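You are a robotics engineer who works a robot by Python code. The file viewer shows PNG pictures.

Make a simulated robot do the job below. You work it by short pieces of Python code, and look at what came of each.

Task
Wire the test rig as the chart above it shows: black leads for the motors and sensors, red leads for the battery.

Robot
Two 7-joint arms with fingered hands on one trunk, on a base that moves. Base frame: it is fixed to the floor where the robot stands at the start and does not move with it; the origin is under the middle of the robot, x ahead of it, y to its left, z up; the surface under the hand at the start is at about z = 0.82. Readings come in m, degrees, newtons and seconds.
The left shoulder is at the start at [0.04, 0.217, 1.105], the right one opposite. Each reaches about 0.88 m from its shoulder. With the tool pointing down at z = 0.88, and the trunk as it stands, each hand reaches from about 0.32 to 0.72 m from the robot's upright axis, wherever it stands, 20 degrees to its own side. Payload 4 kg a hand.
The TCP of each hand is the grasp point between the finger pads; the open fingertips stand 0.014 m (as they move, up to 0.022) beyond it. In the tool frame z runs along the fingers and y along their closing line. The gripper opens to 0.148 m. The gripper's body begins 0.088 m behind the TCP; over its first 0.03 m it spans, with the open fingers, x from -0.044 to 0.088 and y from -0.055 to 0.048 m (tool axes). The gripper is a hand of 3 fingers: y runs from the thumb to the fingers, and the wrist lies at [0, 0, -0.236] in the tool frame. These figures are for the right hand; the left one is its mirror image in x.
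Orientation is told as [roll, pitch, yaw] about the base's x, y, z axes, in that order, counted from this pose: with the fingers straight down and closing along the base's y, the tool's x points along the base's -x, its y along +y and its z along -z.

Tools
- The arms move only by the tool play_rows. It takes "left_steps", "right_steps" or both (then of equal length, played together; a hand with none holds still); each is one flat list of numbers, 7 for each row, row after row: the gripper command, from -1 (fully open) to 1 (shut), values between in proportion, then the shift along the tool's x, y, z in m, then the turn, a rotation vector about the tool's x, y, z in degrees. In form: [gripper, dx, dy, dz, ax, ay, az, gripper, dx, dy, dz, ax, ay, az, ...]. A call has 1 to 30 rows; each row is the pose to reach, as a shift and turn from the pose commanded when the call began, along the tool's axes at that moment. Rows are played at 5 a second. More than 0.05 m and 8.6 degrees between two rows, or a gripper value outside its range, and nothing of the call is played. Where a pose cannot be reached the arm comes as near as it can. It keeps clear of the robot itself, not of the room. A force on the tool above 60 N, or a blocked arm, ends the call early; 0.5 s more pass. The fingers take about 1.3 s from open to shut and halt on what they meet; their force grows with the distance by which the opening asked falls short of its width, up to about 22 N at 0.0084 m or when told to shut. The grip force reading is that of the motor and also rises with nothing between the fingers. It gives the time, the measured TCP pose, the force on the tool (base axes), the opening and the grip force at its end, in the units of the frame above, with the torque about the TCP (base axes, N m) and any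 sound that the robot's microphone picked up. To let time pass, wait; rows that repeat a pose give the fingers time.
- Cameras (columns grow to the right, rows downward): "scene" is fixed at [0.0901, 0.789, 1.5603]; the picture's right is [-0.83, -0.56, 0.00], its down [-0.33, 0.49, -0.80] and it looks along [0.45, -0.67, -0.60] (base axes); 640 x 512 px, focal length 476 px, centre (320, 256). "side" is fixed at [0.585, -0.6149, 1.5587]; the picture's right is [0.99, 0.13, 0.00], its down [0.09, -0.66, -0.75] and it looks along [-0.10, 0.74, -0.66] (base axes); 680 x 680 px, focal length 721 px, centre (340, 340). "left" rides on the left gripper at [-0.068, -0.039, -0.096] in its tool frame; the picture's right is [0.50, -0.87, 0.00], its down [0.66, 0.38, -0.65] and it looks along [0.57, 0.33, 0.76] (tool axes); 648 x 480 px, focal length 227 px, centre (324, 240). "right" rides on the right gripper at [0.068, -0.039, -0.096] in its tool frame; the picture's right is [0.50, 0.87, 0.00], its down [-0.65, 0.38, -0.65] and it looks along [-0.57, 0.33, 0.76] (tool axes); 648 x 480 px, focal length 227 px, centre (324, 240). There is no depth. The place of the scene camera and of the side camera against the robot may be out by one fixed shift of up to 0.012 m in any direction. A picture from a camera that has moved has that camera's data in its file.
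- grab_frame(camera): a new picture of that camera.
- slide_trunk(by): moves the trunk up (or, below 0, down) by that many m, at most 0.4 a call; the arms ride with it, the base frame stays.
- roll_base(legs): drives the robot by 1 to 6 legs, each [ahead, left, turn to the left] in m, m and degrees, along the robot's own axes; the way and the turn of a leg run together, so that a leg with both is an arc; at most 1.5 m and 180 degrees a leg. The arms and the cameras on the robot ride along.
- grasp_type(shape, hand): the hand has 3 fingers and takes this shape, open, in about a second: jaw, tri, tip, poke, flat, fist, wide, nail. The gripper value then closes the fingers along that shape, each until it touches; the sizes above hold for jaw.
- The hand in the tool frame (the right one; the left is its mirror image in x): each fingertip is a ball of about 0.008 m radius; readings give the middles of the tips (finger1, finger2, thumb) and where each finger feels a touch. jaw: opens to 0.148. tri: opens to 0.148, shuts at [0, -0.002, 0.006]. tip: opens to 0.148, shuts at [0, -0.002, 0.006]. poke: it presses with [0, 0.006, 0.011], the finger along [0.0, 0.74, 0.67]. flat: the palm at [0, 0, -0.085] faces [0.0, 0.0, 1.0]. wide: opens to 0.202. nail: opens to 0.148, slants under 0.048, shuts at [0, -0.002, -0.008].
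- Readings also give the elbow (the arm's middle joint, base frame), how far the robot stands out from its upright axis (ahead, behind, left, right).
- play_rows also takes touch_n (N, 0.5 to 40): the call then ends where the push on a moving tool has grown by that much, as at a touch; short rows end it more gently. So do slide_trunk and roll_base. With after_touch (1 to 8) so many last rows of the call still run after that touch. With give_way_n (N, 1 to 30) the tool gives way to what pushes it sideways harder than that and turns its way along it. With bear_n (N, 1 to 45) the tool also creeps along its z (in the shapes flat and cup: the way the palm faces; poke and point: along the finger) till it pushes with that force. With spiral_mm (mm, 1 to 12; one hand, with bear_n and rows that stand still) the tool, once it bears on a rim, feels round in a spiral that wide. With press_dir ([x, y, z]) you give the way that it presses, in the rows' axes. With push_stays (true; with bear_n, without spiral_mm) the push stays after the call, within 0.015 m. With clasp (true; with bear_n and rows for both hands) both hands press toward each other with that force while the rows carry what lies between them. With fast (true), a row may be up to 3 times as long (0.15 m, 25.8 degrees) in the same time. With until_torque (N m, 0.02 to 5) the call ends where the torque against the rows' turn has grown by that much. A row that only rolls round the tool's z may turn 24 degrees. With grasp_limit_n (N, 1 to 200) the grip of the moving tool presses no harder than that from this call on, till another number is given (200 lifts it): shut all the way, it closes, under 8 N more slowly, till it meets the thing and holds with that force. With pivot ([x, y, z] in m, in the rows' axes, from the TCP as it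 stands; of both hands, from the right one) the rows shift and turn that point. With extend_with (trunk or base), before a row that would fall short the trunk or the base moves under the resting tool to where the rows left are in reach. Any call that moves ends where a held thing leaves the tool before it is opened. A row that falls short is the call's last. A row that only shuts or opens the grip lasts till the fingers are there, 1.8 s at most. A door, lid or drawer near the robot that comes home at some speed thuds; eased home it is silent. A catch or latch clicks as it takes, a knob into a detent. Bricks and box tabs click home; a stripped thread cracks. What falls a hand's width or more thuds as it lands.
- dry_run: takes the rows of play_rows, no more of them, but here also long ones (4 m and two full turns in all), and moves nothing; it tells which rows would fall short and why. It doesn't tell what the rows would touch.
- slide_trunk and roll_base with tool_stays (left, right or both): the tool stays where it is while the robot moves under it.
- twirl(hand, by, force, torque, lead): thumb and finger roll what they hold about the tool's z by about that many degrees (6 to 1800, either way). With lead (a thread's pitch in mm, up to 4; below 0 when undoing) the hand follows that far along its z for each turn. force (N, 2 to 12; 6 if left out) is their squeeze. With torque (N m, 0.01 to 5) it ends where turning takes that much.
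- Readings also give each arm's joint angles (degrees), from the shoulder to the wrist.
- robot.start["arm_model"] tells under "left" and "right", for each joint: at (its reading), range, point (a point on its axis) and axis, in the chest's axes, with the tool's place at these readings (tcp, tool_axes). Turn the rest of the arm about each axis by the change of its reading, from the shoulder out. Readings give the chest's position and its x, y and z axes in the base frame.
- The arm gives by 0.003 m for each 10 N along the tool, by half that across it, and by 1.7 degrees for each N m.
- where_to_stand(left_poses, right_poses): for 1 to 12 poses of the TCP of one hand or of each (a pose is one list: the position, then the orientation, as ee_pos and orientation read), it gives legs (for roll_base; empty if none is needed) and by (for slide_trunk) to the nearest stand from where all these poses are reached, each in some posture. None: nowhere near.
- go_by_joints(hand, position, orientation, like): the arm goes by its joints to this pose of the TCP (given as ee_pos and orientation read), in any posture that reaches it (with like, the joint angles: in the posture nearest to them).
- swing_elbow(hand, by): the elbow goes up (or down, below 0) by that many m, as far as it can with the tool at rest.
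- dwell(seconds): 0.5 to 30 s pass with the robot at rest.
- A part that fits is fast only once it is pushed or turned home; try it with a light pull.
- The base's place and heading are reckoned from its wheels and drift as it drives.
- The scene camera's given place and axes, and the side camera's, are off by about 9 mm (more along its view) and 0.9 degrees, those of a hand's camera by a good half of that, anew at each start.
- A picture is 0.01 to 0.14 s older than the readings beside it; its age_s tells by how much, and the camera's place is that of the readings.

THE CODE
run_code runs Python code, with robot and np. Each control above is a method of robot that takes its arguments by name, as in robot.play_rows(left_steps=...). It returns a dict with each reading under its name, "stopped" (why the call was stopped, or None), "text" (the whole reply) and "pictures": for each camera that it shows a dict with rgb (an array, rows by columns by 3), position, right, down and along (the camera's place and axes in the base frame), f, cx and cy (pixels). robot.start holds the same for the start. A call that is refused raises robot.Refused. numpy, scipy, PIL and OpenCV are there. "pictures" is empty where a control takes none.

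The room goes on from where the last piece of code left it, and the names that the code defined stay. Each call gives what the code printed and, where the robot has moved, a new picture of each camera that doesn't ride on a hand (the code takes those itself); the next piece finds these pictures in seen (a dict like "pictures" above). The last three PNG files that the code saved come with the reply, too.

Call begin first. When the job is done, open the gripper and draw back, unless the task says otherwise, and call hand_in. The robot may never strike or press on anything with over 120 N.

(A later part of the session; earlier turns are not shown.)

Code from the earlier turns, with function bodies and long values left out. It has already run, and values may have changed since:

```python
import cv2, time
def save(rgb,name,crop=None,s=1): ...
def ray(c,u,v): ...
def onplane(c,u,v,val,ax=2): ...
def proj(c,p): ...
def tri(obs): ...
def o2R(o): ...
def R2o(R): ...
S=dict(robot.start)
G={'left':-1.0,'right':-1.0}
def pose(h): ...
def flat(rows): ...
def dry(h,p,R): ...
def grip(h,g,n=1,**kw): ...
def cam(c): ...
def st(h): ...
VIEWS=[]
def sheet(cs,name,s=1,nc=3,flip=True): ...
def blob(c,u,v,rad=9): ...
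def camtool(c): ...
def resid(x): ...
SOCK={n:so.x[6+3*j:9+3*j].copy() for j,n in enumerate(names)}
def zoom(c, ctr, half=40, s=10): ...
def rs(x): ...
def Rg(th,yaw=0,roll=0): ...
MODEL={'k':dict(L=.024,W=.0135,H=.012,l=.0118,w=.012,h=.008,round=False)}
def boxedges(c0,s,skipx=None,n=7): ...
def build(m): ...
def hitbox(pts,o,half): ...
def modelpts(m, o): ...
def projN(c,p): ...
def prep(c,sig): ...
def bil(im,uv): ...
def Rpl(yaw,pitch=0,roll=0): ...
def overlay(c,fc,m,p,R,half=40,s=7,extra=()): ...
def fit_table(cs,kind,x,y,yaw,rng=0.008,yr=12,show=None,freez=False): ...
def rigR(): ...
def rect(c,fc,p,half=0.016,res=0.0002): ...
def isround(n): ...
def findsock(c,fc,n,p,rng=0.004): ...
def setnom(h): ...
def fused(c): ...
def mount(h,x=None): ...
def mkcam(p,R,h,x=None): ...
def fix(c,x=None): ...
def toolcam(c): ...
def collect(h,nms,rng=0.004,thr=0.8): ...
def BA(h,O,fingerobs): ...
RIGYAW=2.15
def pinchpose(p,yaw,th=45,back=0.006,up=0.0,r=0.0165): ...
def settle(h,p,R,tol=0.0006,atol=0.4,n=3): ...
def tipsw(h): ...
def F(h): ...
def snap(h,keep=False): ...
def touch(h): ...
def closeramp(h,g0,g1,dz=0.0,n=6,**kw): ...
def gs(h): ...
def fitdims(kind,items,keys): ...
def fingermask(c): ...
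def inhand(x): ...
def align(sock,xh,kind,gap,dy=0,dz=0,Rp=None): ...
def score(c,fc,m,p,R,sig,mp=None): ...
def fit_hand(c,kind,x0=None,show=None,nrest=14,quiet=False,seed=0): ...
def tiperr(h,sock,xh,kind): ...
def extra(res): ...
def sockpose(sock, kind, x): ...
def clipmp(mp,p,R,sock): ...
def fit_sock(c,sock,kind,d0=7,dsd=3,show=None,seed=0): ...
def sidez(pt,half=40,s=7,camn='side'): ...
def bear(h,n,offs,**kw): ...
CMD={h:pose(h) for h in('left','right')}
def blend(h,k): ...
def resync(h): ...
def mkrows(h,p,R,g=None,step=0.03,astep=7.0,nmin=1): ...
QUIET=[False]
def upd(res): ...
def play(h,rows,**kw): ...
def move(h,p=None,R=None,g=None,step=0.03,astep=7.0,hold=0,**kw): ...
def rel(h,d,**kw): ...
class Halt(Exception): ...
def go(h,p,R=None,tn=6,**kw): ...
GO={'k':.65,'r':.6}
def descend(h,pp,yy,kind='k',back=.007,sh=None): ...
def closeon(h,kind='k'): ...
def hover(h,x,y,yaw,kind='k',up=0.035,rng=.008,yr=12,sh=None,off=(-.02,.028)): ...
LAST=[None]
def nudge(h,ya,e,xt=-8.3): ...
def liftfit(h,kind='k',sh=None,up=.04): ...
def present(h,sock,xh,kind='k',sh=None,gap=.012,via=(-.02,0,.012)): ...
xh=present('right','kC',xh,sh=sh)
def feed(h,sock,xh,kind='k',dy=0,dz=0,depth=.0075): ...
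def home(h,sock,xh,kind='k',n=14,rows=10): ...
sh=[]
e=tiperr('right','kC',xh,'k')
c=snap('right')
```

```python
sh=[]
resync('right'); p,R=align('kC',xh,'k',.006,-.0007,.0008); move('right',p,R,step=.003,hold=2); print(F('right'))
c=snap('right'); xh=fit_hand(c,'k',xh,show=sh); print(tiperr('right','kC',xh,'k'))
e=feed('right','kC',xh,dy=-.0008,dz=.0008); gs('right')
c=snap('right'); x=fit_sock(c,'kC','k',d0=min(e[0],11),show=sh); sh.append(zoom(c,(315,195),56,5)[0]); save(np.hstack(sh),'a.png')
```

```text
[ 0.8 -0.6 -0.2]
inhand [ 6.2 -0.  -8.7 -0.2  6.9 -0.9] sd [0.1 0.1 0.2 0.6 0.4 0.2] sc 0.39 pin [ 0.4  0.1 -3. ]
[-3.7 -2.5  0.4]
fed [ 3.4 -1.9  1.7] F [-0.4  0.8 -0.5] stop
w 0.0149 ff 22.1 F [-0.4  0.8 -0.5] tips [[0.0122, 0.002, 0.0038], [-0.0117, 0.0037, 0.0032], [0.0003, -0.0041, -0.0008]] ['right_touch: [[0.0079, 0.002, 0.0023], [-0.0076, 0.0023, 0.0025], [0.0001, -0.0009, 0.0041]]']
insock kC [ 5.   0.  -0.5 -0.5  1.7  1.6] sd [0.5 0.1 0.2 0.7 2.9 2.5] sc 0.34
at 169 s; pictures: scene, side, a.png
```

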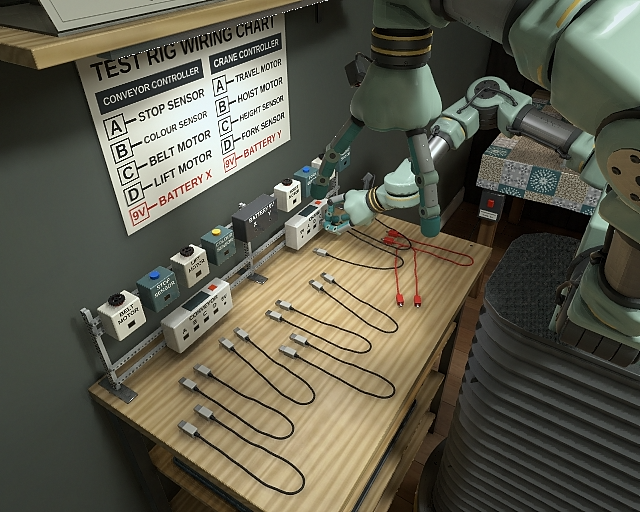

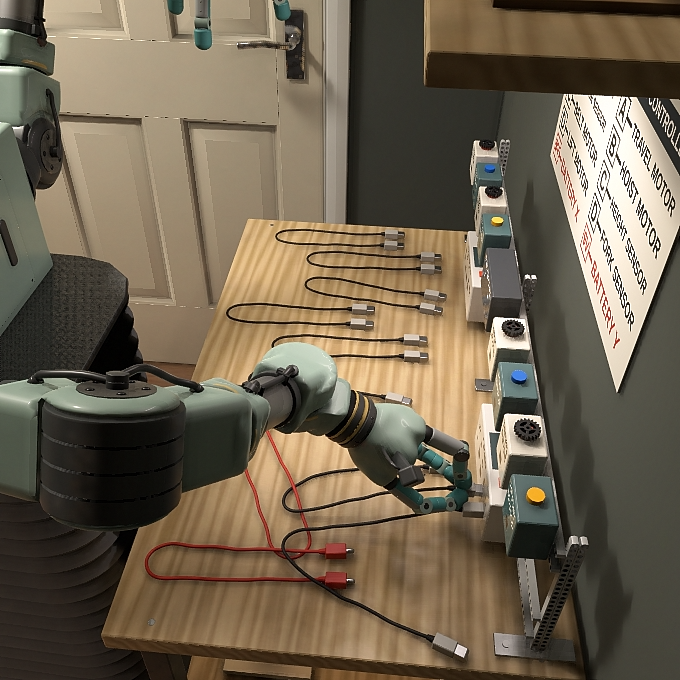

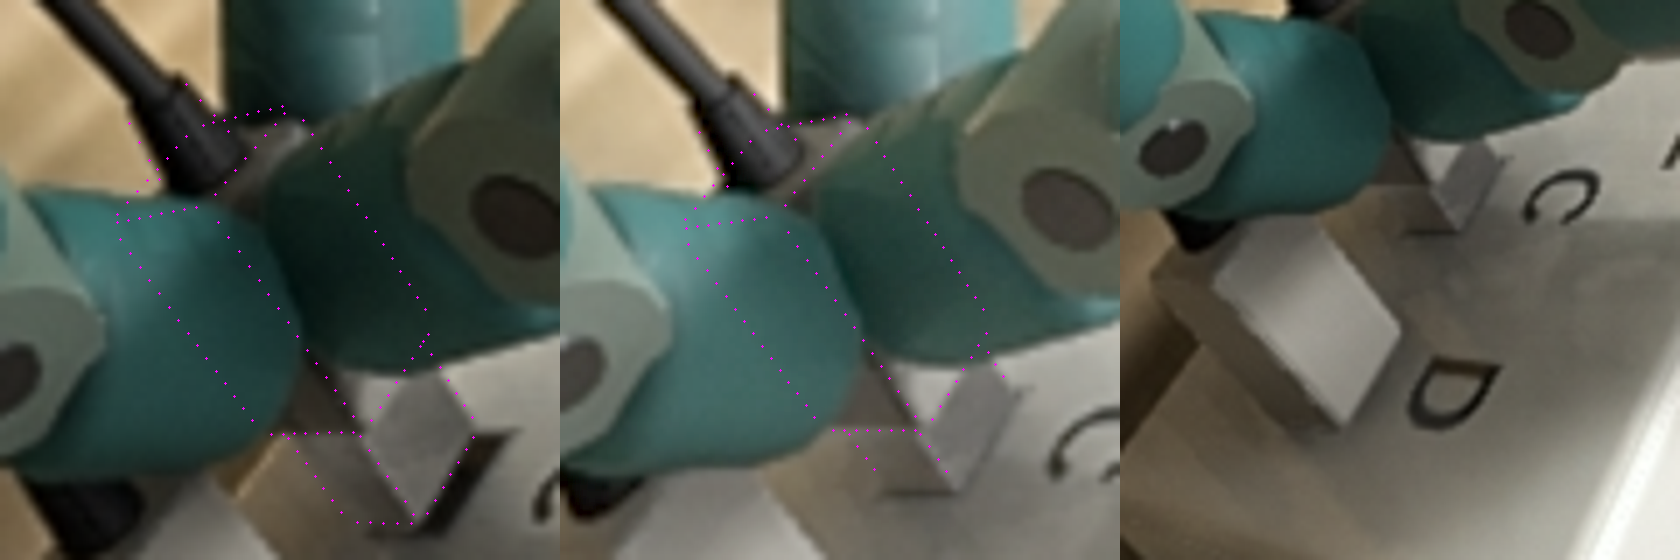

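```python
sh=[]
for n in [9,14]:
    ok,e=home('right','kC',xh,n=n); print(S['right_torque']); gs('right')
    c=snap('right'); x=fit_sock(c,'kC','k',d0=min(e[0],11),show=sh)
    if ok: break
sh.append(sidez(SOCK['kC']-[.02,0,0])); save(np.hstack(sh),'a.png')
```

```text
pressed 9 [ 4.7 -0.9  1.7] F [-8.6  0.7  1.9] ['right_touch: [[0.009, 0.0029, 0.0036], [-0.0069, 0.0029, 0.0031], [0.0001, -0.0005, 0.004]]']
[-0.04, 0.09, -0.02]
w 0.0149 ff 22.2 F [-8.6  0.7  1.9] tips [[0.0122, 0.002, 0.0038], [-0.0117, 0.0037, 0.0032], [0.0004, -0.004, 0.0001]] ['right_touch: [[0.009, 0.0029, 0.0036], [-0.0069, 0.0029, 0.0031], [0.0001, -0.0005, 0.004]]']
insock kC [ 5.8  0.1 -0.   0.7 -0.7 -0.3] sd [0.3 0.2 0.2 0.7 0.9 1. ] sc 0.33
pressed 14 [ 5.5 -2.7  2.8] F [-12.9   0.2   3.1] ['right_touch: [[0.0083, 0.0027, 0.0031], [-0.0077, 0.0025, 0.0042], [-0.0002, 0.0004, 0.0036]]']
[-0.07, 0.07, -0.03]
w 0.0149 ff 21.8 F [-12.9   0.2   3.1] tips [[0.0108, 0.0027, 0.0042], [-0.0117, 0.0037, 0.0032], [0.0004, -0.004, 0.0001]] ['right_touch: [[0.0083, 0.0027, 0.0031], [-0.0077, 0.0025, 0.0042], [-0.0002, 0.0004, 0.0036]]']
insock kC [ 6.7  0.1 -0.1  1.3  1.8  1. ] sd [0.3 0.2 0.2 1.3 3.3 2.1] sc 0.34
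at 174 s; pictures: scene, side, a.png
```

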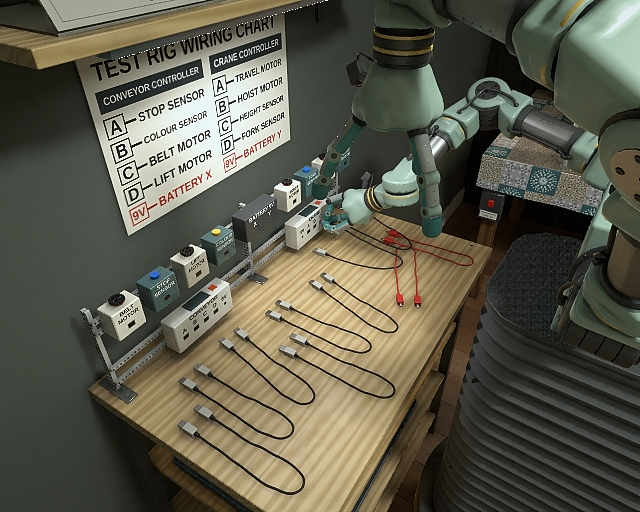

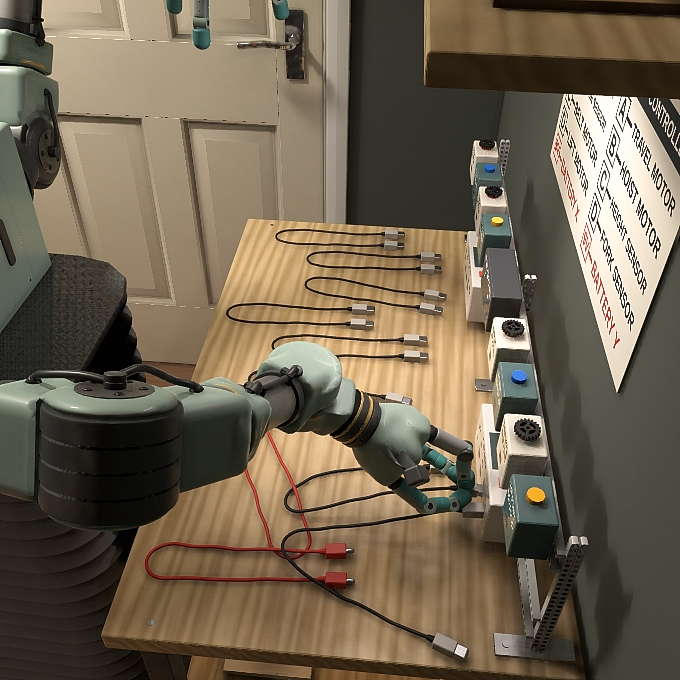

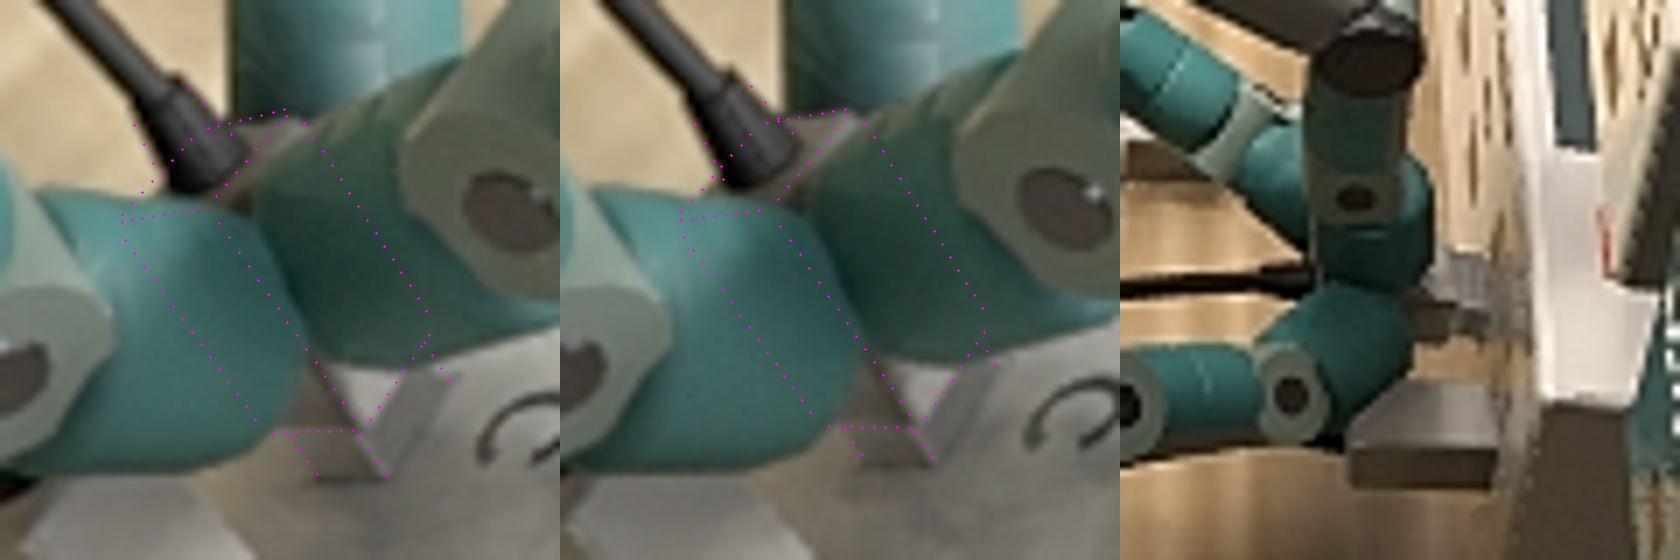

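```python
def rigrows(h,L):
    R=CMD[h][1]; return [[g,*(R.T@rigR()@np.array(d,float)*.001),0,0,0] for g,d in L]
def unload(h,lim=2.0):
    for i in range(4):
        f=rigR().T@F(h)
        if np.linalg.norm(f)<lim: break
        rel(h,rigR()@(np.clip(f*.00045,-.005,.005)),step=.002,hold=1)
    print('unloaded F',F(h))
def release(h,side=0,back=2,kind='k'):
    QUIET[0]=True; g=.72 if kind=='k' else GO['r']+.04
    tgt=CMD[h][0]+rigR()@np.array([-back-4,side*2,6])*.001; R=CMD[h][1]
    res=play(h,rigrows(h,[(g,(-back*.5,side*.5,1)),(g,(-back,side*1.5,3)),(g,(-back-2,side*2,5)),(g,(-back-4,side*2,6))]))
    if res.get('stopped'): move(h,tgt,R,g=g,step=.003,hold=1)
    QUIET[0]=False; gs(h)
def straddle(sock,kind,back,up=.003,r=.0133,dy=0,th=45):
    R=Rg(th,RIGYAW); q=SOCK[sock]+rigR()@[-back,dy,up]
    return q-R@[0,r/2,.006],R
sh=[]
unload('right'); release('right',side=1)
p,R=straddle('kC','k',.044,up=.008); move('right',p,R,step=.004,hold=2,touch_n=5)
c=snap('right'); x=fit_sock(c,'kC','k',d0=6,show=sh); x2=fit_sock(c,'kD','k',d0=11,dsd=1,show=sh); sh.append(sidez(SOCK['kC']-[.02,0,0])); save(np.hstack(sh),'a.png')
```

```text
unloaded F [-0.7  0.7 -0.9]
w 0.0207 ff 0.1 F [0.6 0.8 0.5] tips [[0.0159, 0.0099, 0.0058], [-0.0163, 0.0081, 0.0059], [0.0, -0.0177, 0.0057]] []
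insock kC [ 5.8  0.4 -0.6  0.4  0.5 -1.1] sd [0.  0.  0.  0.1 0.2 0.2] sc 0.60
insock kD [11.6 -0.3 -0.4 -1.7 -2.   0.7] sd [0. 0. 0. 0. 0. 0.] sc 0.62
at 180 s; pictures: scene, side, a.png
```

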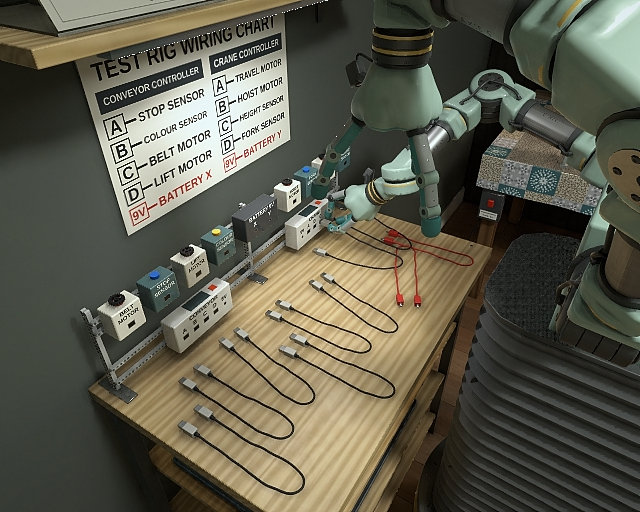

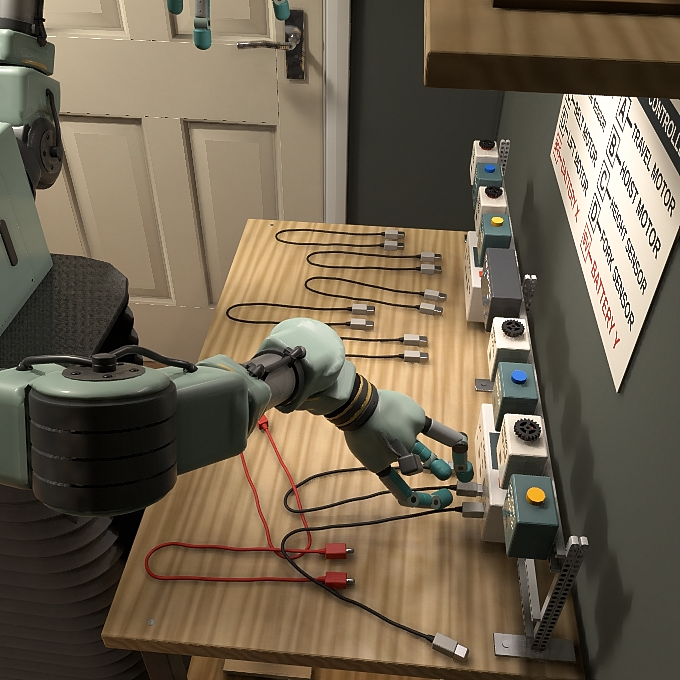

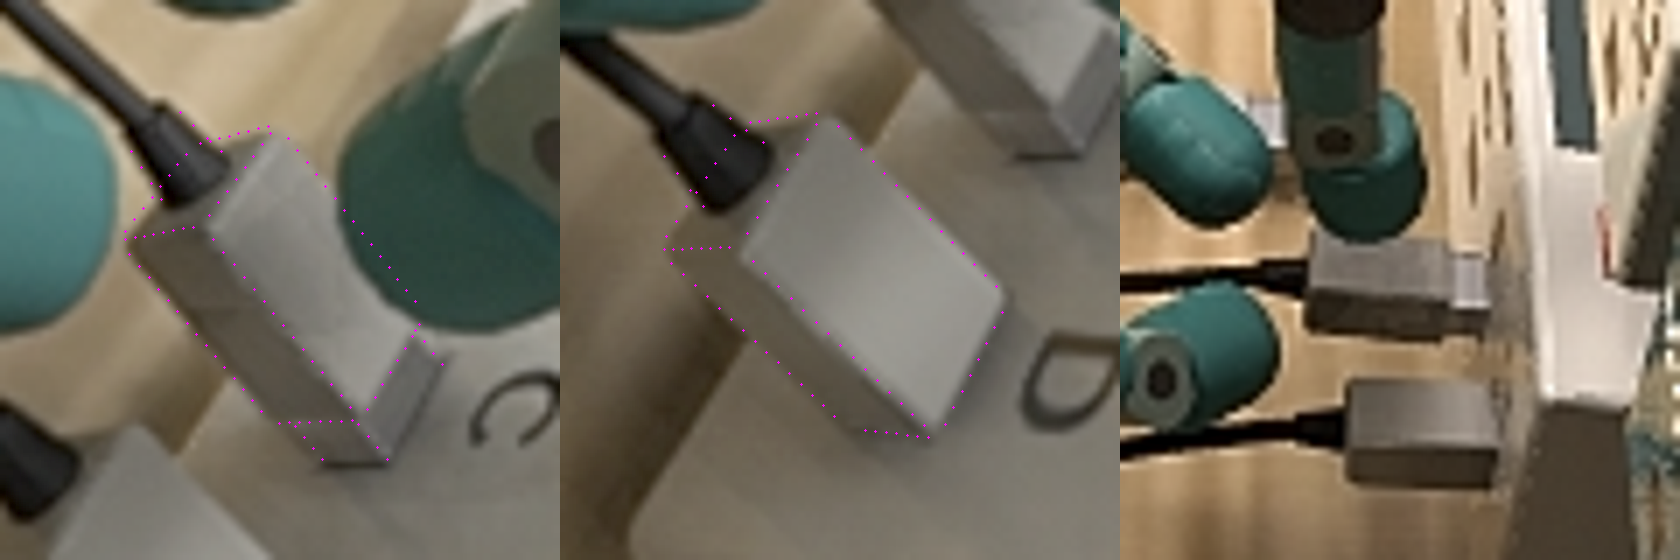

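```python
def pushhome(h,sock,kind='k',back=.043,n=14,g=.85,up=.003,dy=0):
    p,R=straddle(sock,kind,back,up=up+.003,dy=dy); move(h,p,R,step=.004,touch_n=5)
    p,R=straddle(sock,kind,back,up=up,dy=dy)
    rows=mkrows(h,p,R,nmin=4); g0=G[h]
    for i,r_ in enumerate(rows): r_[0]=g0+(g-g0)*(i+1)/len(rows)
    play(h,rows+[rows[-1]]*2); gs(h)
    tw=tipsw(h); print('tips rel',((tw-SOCK[sock])@rigR()*1000).round(1).tolist())
    res=bear(h,n,[(0,0)]*12); tw=tipsw(h); print('pushed',((tw-SOCK[sock])@rigR()*1000).round(1).tolist(),F(h),S[h+'_torque'],touch(h))
    return any('heard' in l for l in extra(res))
sh=[]
ok=pushhome('right','kC')
c=snap('right'); x=fit_sock(c,'kC','k',d0=10,dsd=2,show=sh); sh.append(sidez(SOCK['kC']-[.02,0,0])); save(np.hstack(sh),'a.png')
```

```text
w 0.0111 ff 0.0 F [ 0.5  0.7 -0.4] tips [[0.0125, 0.0071, 0.0054], [-0.0121, 0.0064, 0.0061], [0.0, -0.0125, 0.0055]] []
tips rel [[-43.8, -11.9, 2.8], [-42.8, 12.7, 2.7], [-29.9, 0.6, 16.6]]
pushed [[-22.0, -11.1, 0.9], [-20.7, 14.9, 2.9], [-7.4, 0.9, 16.7]] [-9.8  1.8  1.1] [-0.02, 0.14, -0.11] ['right_touch: [[0.0143, 0.0087, 0.0052], [-0.0076, 0.0072, 0.0056], [-0.0003, -0.0187, 0.0115]]']
insock kC [ 8.5 -0.  -0.2 -3.6 -9.7 -8.8] sd [0.  0.1 0.1 0.4 0.2 0.1] sc 0.45
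at 185 s; pictures: scene, side, a.png
```

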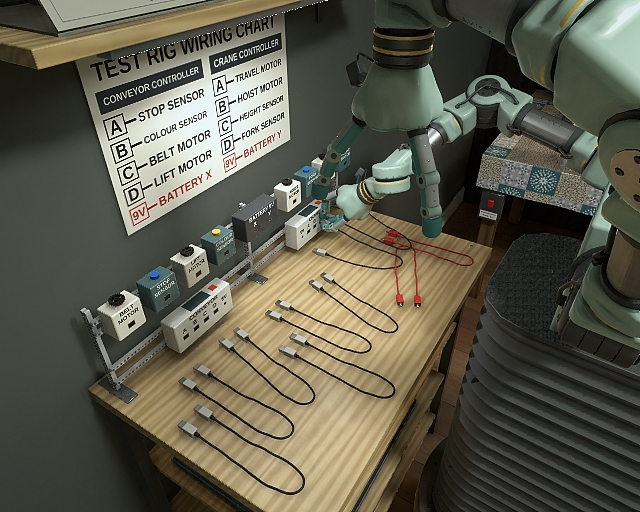

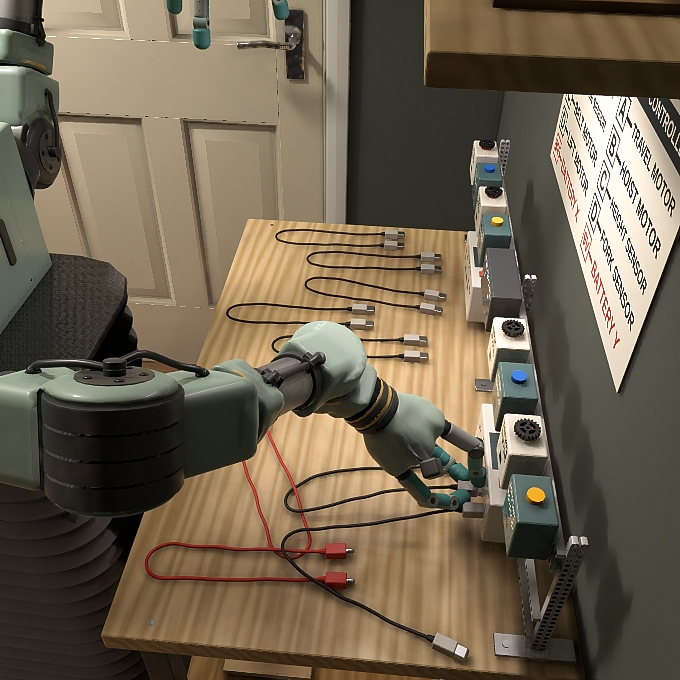

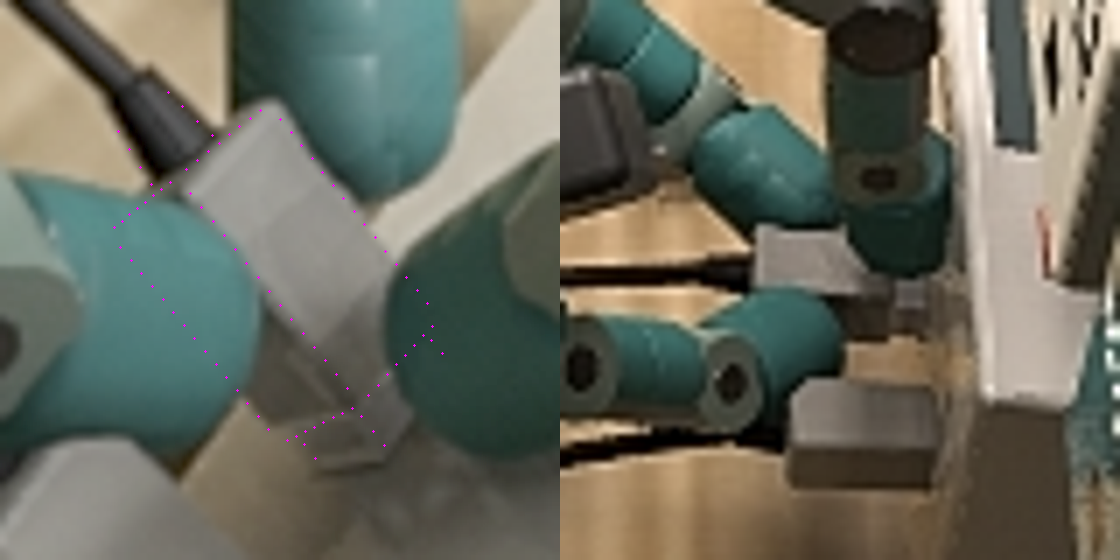

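```python
def trel(h,sock): return ((tipsw(h)-SOCK[sock])@rigR()*1000).round(1)
sh=[]
unload('right'); 
play('right',rigrows('right',[(.8,(-1,0,1)),(.75,(-2,1,3)),(.75,(-5,1,5)),(.75,(-10,1,6)),(.75,(-16,1,6)),(.75,(-20,0,6)),(.75,(-20,0,6))])); print(F('right'),trel('right','kC').tolist())
c=snap('right'); x=fit_sock(c,'kC','k',d0=6,dsd=2,show=sh)
p,R=straddle('kC','k',.044,up=.003,r=.0105); move('right',p,R,step=.003,hold=1)
for g in [.85,.92]: grip('right',g,3); gs('right')
print(trel('right','kC').tolist())
c=snap('right'); x=fit_sock(c,'kC','k',d0=6,dsd=2,show=sh); sh.append(sidez(SOCK['kC']-[.02,0,0])); save(np.hstack(sh),'a.png')
```

```text
unloaded F [-0.2 -0.3 -1.4]
[ 0.8 -0.1 -0.1] [[-43.3, -14.6, 6.6], [-43.3, 15.0, 6.0], [-24.5, 1.1, 25.1]]
insock kC [ 5.3  0.3 -0.5  0.6  0.4 -6.5] sd [0.1 0.1 0.1 0.2 0.4 0.3] sc 0.52
w 0.0102 ff 0.0 F [0.  0.3 0.2] tips [[0.0119, 0.0069, 0.0071], [-0.0105, 0.0069, 0.0047], [0.0007, -0.0137, 0.0062]] []
w 0.006 ff 0.2 F [-0.7 -0.2  0. ] tips [[0.007, 0.0048, 0.0054], [-0.0068, 0.004, 0.0041], [0.0, -0.0092, 0.0052]] []
[[-44.6, -7.2, 3.9], [-44.9, 6.6, 5.5], [-34.8, -0.3, 14.0]]
insock kC [ 4.6  0.  -0.2  1.2  1.9 -0.1] sd [0.6 0.1 0.2 0.6 3.6 2.5] sc 0.43
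at 194 s; pictures: scene, side, a.png
```

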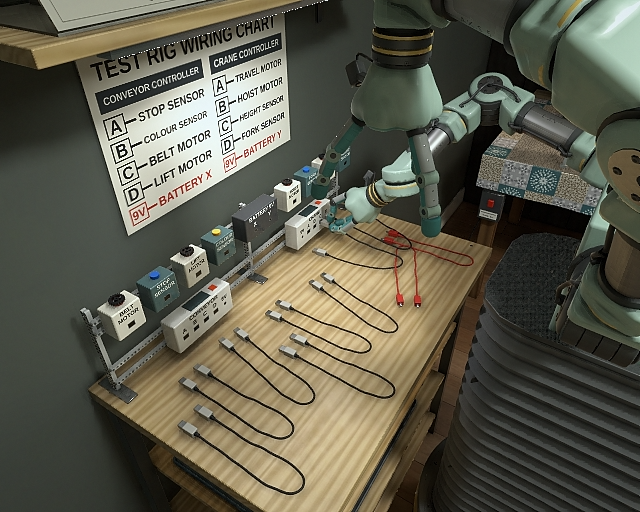

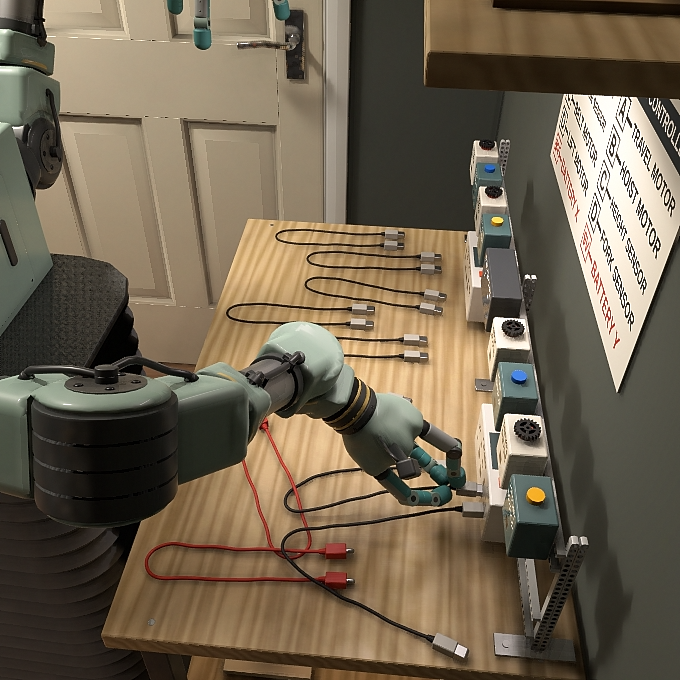

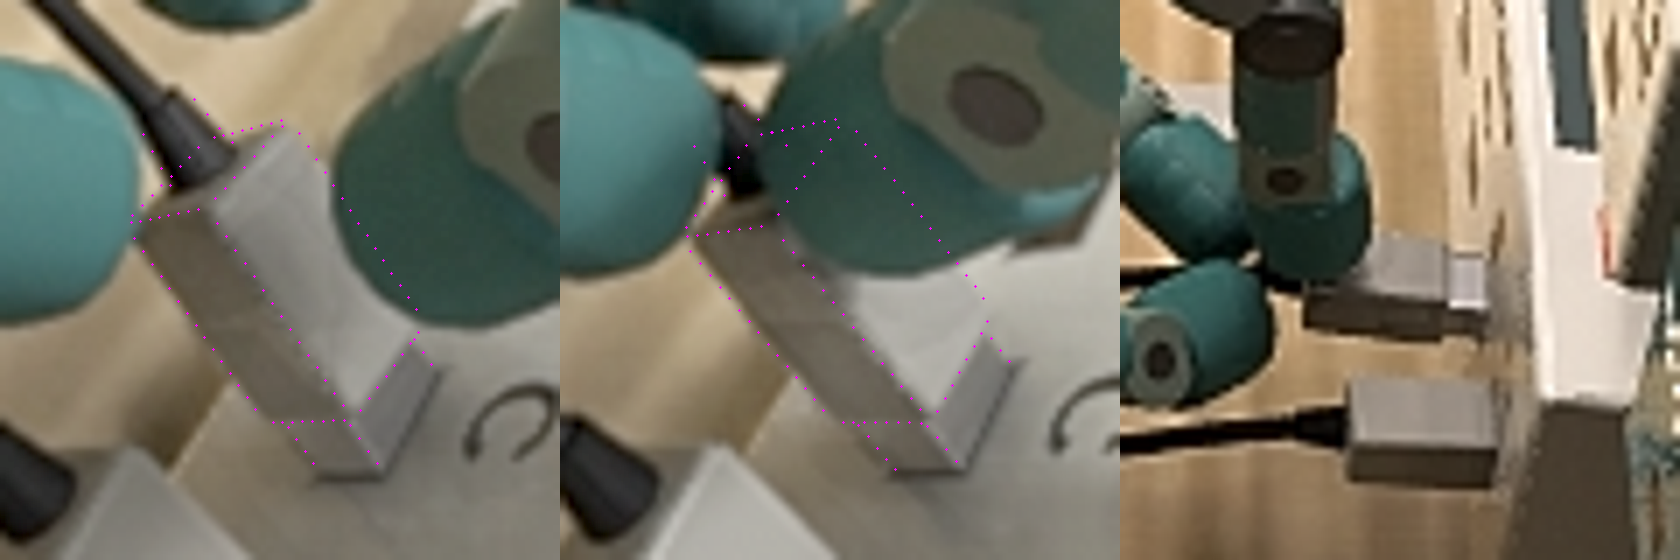

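```python
sh=[]
rel('right',rigR()@[.005,0,-.001],step=.002,hold=1); print(trel('right','kC').tolist(),F('right'),touch('right'))
for i in range(5):
    res=rel('right',rigR()@[.0035,0,0],step=.0012,hold=1); print(trel('right','kC').tolist(),F('right'),touch('right'))
    if any('heard' in l for l in extra(res)) or F('right')[0]<-16: break
c=snap('right'); x=fit_sock(c,'kC','k',d0=10,dsd=2,show=sh); sh.append(sidez(SOCK['kC']-[.02,0,0])); save(np.hstack(sh),'a.png')
```

```text
[[-40.1, -9.9, 3.9], [-39.9, 10.6, 4.9], [-27.7, 0.9, 15.1]] [-0.5 -0.3  0. ] []
[[-36.3, -10.0, 3.7], [-36.7, 9.9, 3.0], [-23.9, 0.7, 14.9]] [-1.8 -0.2  0. ] ['right_touch: [[0.0051, 0.0031, 0.0101], [-0.0049, 0.0027, 0.0097], -]']
[[-34.3, -8.5, 1.7], [-34.2, 10.5, 1.9], [-21.5, 1.4, 13.8]] [-5.6  0.   0.8] ['right_touch: [[0.007, 0.0028, 0.01], [-0.0072, 0.0029, 0.0098], -]']
[[-34.1, -8.6, 2.1], [-34.1, 10.4, 2.3], [-21.3, 1.4, 14.1]] [-8.7 -1.4  0.9] ['right_touch: [[0.0066, 0.0019, 0.0098], [-0.0068, 0.002, 0.0102], -]']
>> heard: snap
[[-29.0, -9.1, 3.1], [-29.6, 9.7, 3.3], [-17.2, 1.7, 14.2]] [-8.4  0.1  1.2] ['right_touch: [[0.0068, 0.002, 0.0107], [-0.0059, 0.0004, 0.0088], -]']
insock kC [11.7  0.6  0.5 -0.5 -2.6 -1.1] sd [0.1 0.  0.  0.3 0.5 0.3] sc 0.31
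at 200 s; pictures: scene, side, a.png
```

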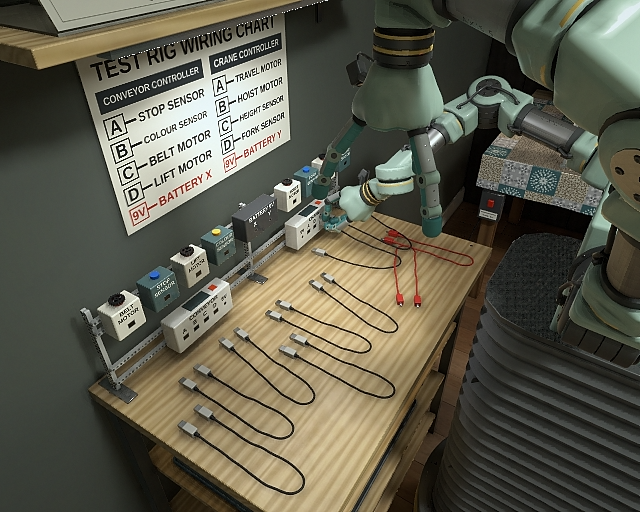

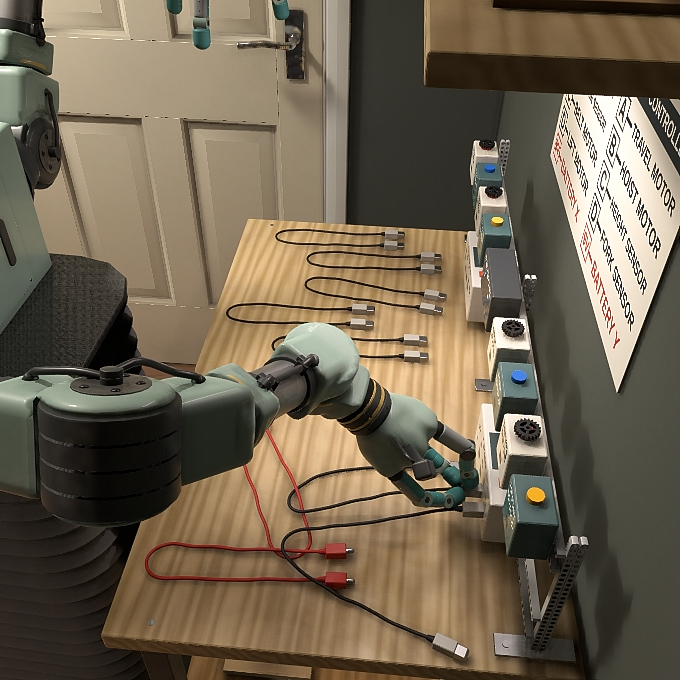

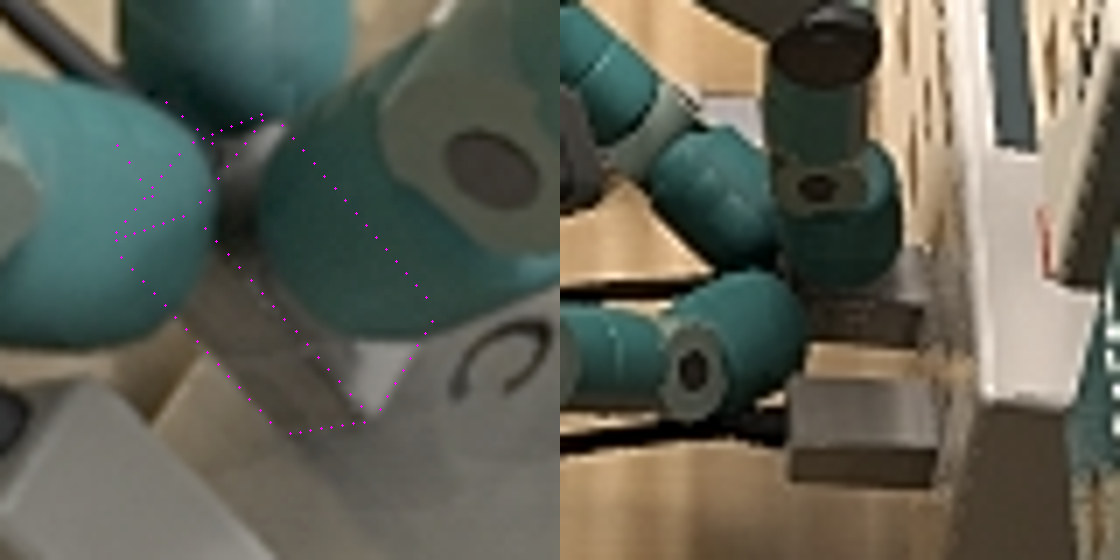

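```python
def retreat(h,sock,kind='k',sh=None,chk=()):
    g=G[h]
    play(h,rigrows(h,[(g,(-3,0,0)),(g,(-7,0,1)),(g,(-11,0,3)),(g,(-12,0,5)),(.8,(-13,0,7)),(.7,(-14,0,10)),(GO[kind],(-16,0,14)),(GO[kind],(-20,0,20)),(GO[kind],(-22,0,26)),(GO[kind],(-22,0,26)),(GO[kind],(-22,0,26))]))
    sg=1 if h=='right' else -1
    rel(h,[-.005,.015*sg,0],hold=2,touch_n=5)
    c=snap(h); LAST[0]=c
    return fit_sock(c,sock,kind,d0=MODEL[kind]['l']*1000-1,dsd=2,show=sh)
sh=[]
retreat('right','kC',sh=sh)
go('right',[.60,-.08,.92],Rg(45))
p,R=pinchpose([.515,-.125,0],0,up=.05); go('right',p,R,hold=2); r1=snap('right',True)
p,R=pinchpose([.50,-.16,0],-20,up=.04); go('right',p,R,hold=2); r2=snap('right',True); st('right')
za,ma,_=zoom(r1,proj(fix(r1),[.53,-.153,.826]),45,10); zb,mb,_=zoom(r2,proj(fix(r2),[.533,-.19,.826]),45,10)
save(np.hstack([za,zb]),'a.png'); save(np.hstack([sh[0],cv2.resize(r2['rgb'][::-1,::-1],(756,560))]),'b.png')
```

```text
insock kC [12.   0.   0.5 -0.3  1.6  1.4] sd [0.  0.  0.  0.  0.1 0.1] sc 0.59
right p [np.float64(0.4952410706183481), np.float64(-0.15737303728107854), np.float64(0.8757649619742093)] o [np.float64(-44.97964423424868), np.float64(-0.03153073118069743), np.float64(70.16484626531891)] F [-0.1, -0.6, 0.1] w 0.0262 ff 0.0 q [118.3, 12.1, -141.1, 132.6, -157.6, 89.9, 123.7] el [0.37, -0.2758, 1.2582]
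at 213 s; pictures: scene, side, a.png, b.png
```

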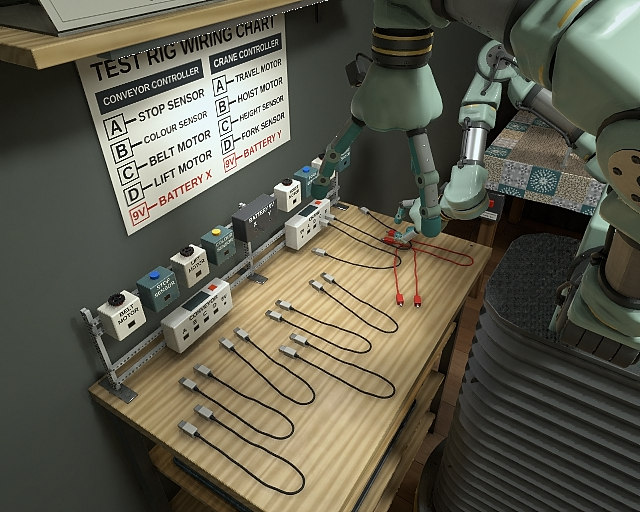

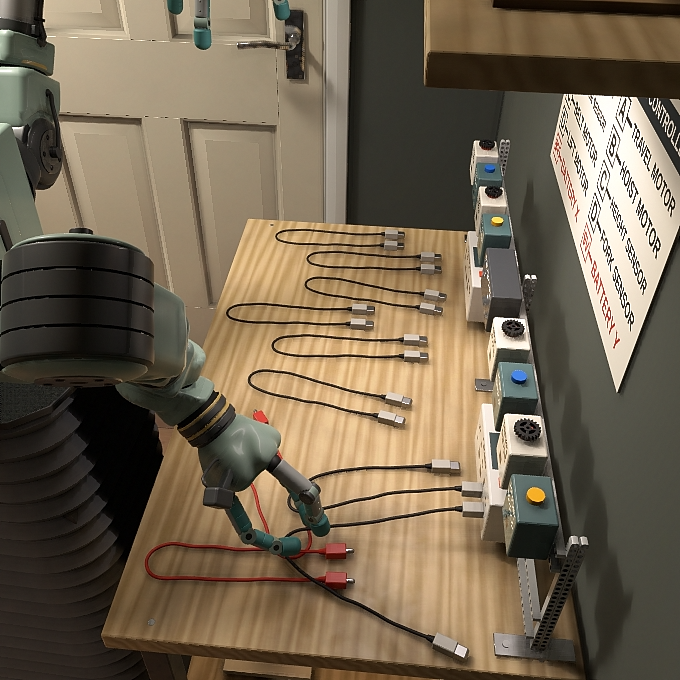

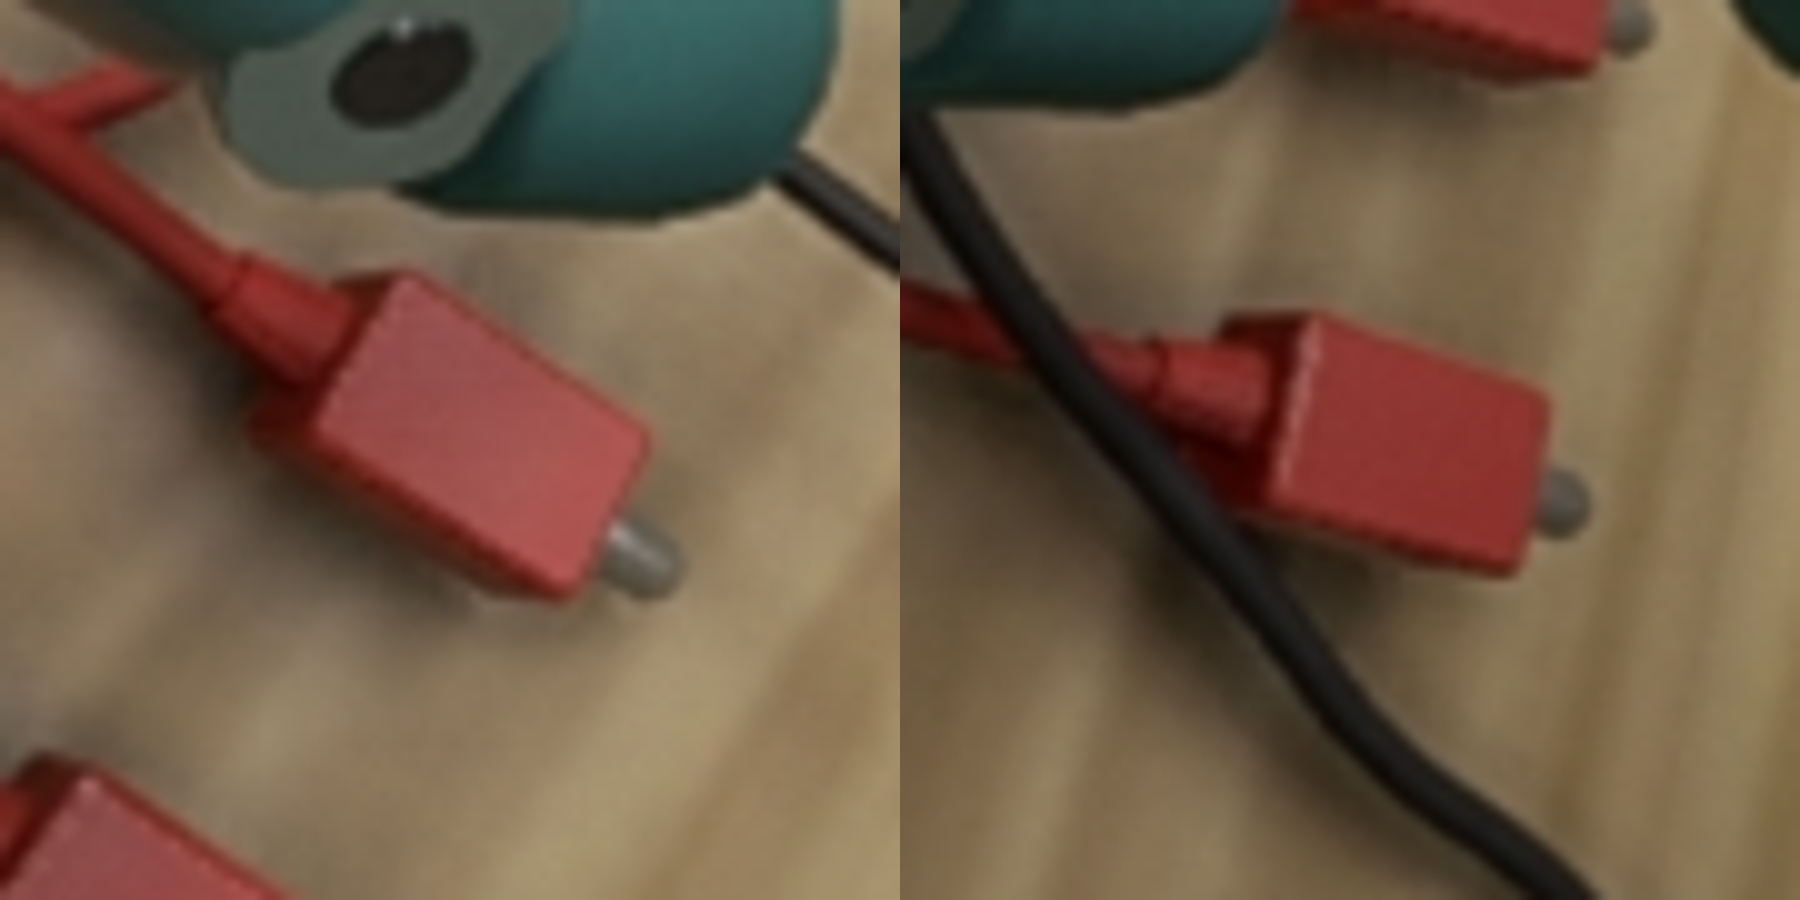

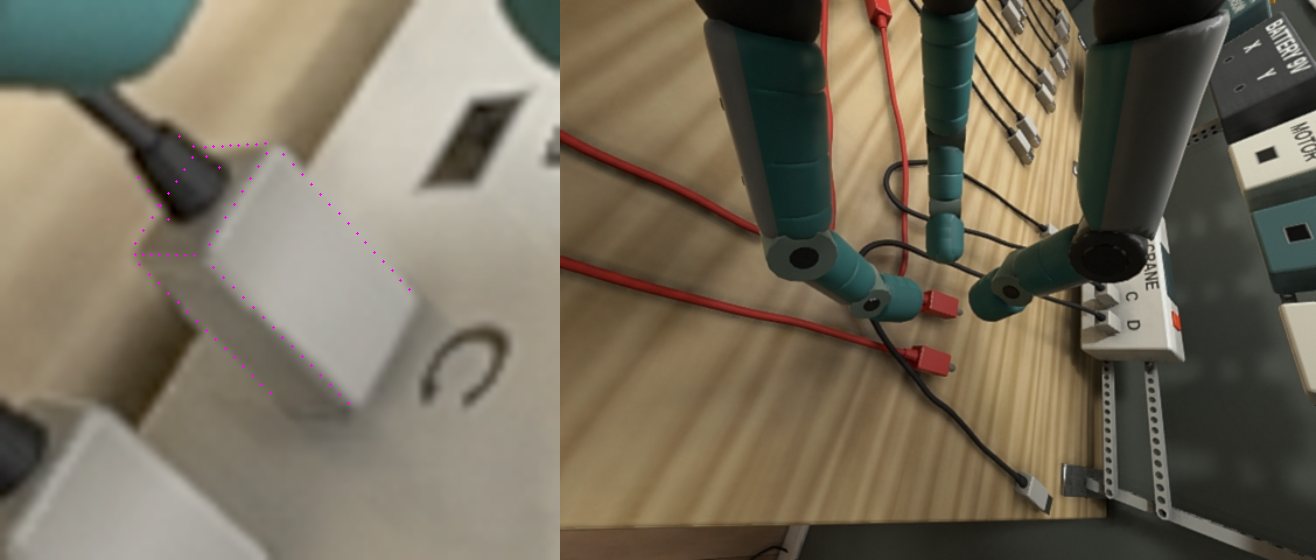

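```python
MODEL['r']=build(dict(L=.021,W=.014,H=.012,l=.009,w=.0052,h=.0052,rb=.0035,round=True))
items=[];sh=[]
for c_,x,y in [(r1,.53,-.153),(r2,.533,-.19),(VIEWS[9],.53,-.153),(VIEWS[3],.53,-.153)]:
    q,ya=fit_table([c_],'r',x,y,0,rng=.012); items.append((c_,q,ya))
items=items[:3]
fitdims('r',items,['L','W','H','w','rb'])
for c_,q,ya in items:
    sh.append(overlay(c_,fix(c_),MODEL['r'],q,Rpl(ya),half=56 if c_ is VIEWS[9] else 40,s=5 if c_ is VIEWS[9] else 7,extra=[q+Rpl(ya)@[.0105+l,0,0] for l in(.008,.010,.012)]))
save(np.hstack(sh),'a.png')
```

```text
plug [ 0.5302 -0.1519  0.826 ] yaw 8.7 score 0.57
plug [ 0.5364 -0.1886  0.826 ] yaw 3.6 score 0.66
plug [ 0.5277 -0.1525  0.826 ] yaw 5.8 score 0.60
plug [ 0.5308 -0.1515  0.826 ] yaw 6.8 score 0.44
0.6108426596220399 0.6876798471009934 {'L': np.float64(0.023), 'W': np.float64(0.0134), 'H': np.float64(0.0118), 'w': np.float64(0.0044), 'rb': np.float64(0.0035)}
at 213 s; pictures: a.png
```

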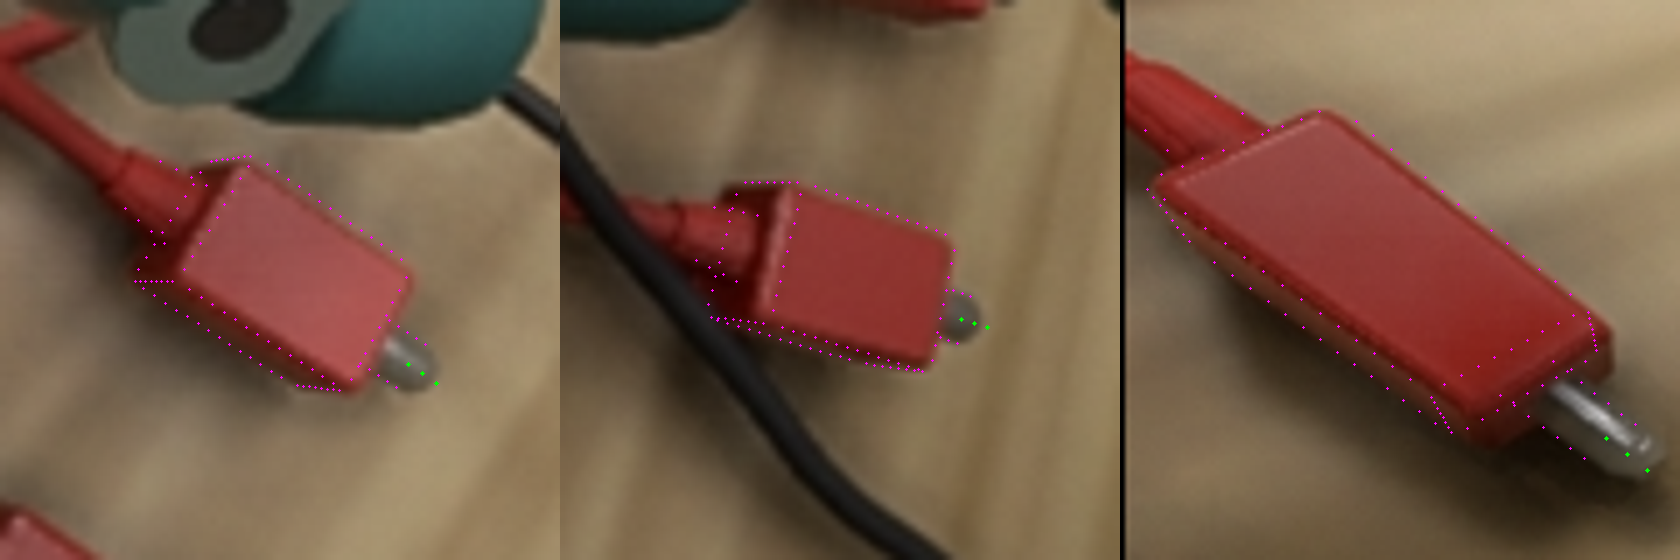

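```python
MODEL['r'].update(L=.0236,W=.0132,H=.012,l=.0098,w=.0045,h=.0045); build(MODEL['r']); GO['r']=.65
MODEL['k'].update(L=.0234); build(MODEL['k'])
_mp0=modelpts
def modelpts(m,o):
    P_,D_,W_=_mp0(m,o)
    if m['round']:
        c0=np.array([m['L']/2+m['l']-m['w']/2*.8,0,0]); v=o-c0; v/=np.linalg.norm(v); s=np.cross([1,0,0],v); s/=np.linalg.norm(s); t=np.cross(v,s); t*=np.sign(t[0])
        an=np.radians([-60,-30,0,30,60]); q=c0+m['w']/2*(np.outer(np.cos(an),t)+np.outer(np.sin(an),s)); d=np.outer(-np.sin(an),t)+np.outer(np.cos(an),s)
        k=~((P_[:,0]>c0[0])); P_,D_,W_=np.vstack([P_[k],q]),np.vstack([D_[k],d]),np.r_[W_[k],np.ones(5)*1.5]
    return P_,D_,W_
sh=[]
pp,yy=hover('right',.529,-.152,7,kind='r',sh=sh,up=.04)
p,R=pinchpose(pp,yy,up=.04); go('right',p,R)
q,ya,e,fz=descend('right',pp,yy,kind='r',sh=sh); st('right')
c=snap('right'); sh.append(cv2.resize(c['rgb'][::-1,::-1],(756,560)))
save(np.hstack(sh),'a.png')
```

```text
>> right hand out of reach, approached as far as the arm can: row 3 (row 3: joint 3, 5 at its end (1 is at the shoulder); short by 0.006 m and 7.0 degrees)
right p [0.499, -0.14, 0.8779] o [-44.7, 0.2, 83.3] F [-1.0, 0.7, -0.4] w 0.0262 ff 0.0 q [121.7, 11.9, -146.4, 135.0, -164.4, 79.2, 124.4] el [0.3608, -0.2741, 1.2801]
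Traceback (most recent call last):
  File "code44", line 13, in <module>
    pp,yy=hover('right',.529,-.152,7,kind='r',sh=sh,up=.04)
          ~~~~~^^^^^^^^^^^^^^^^^^^^^^^^^^^^^^^^^^^^^^^^^^^^
  File "code31", line 5, in hover
    p,R=pinchpose([x+o[0],y+o[1],0],yaw,up=up); go(h,p,R,g=GO[kind],hold=2)
                                                ~~^^^^^^^^^^^^^^^^^^^^^^^^^
  File "code30", line 43, in go
    if e>.005: st(h); raise Halt('short by %.3f'%e)
                      ^^^^^^^^^^^^^^^^^^^^^^^^^^^^^
Halt: short by 0.013
at 215 s; pictures: scene, side
```

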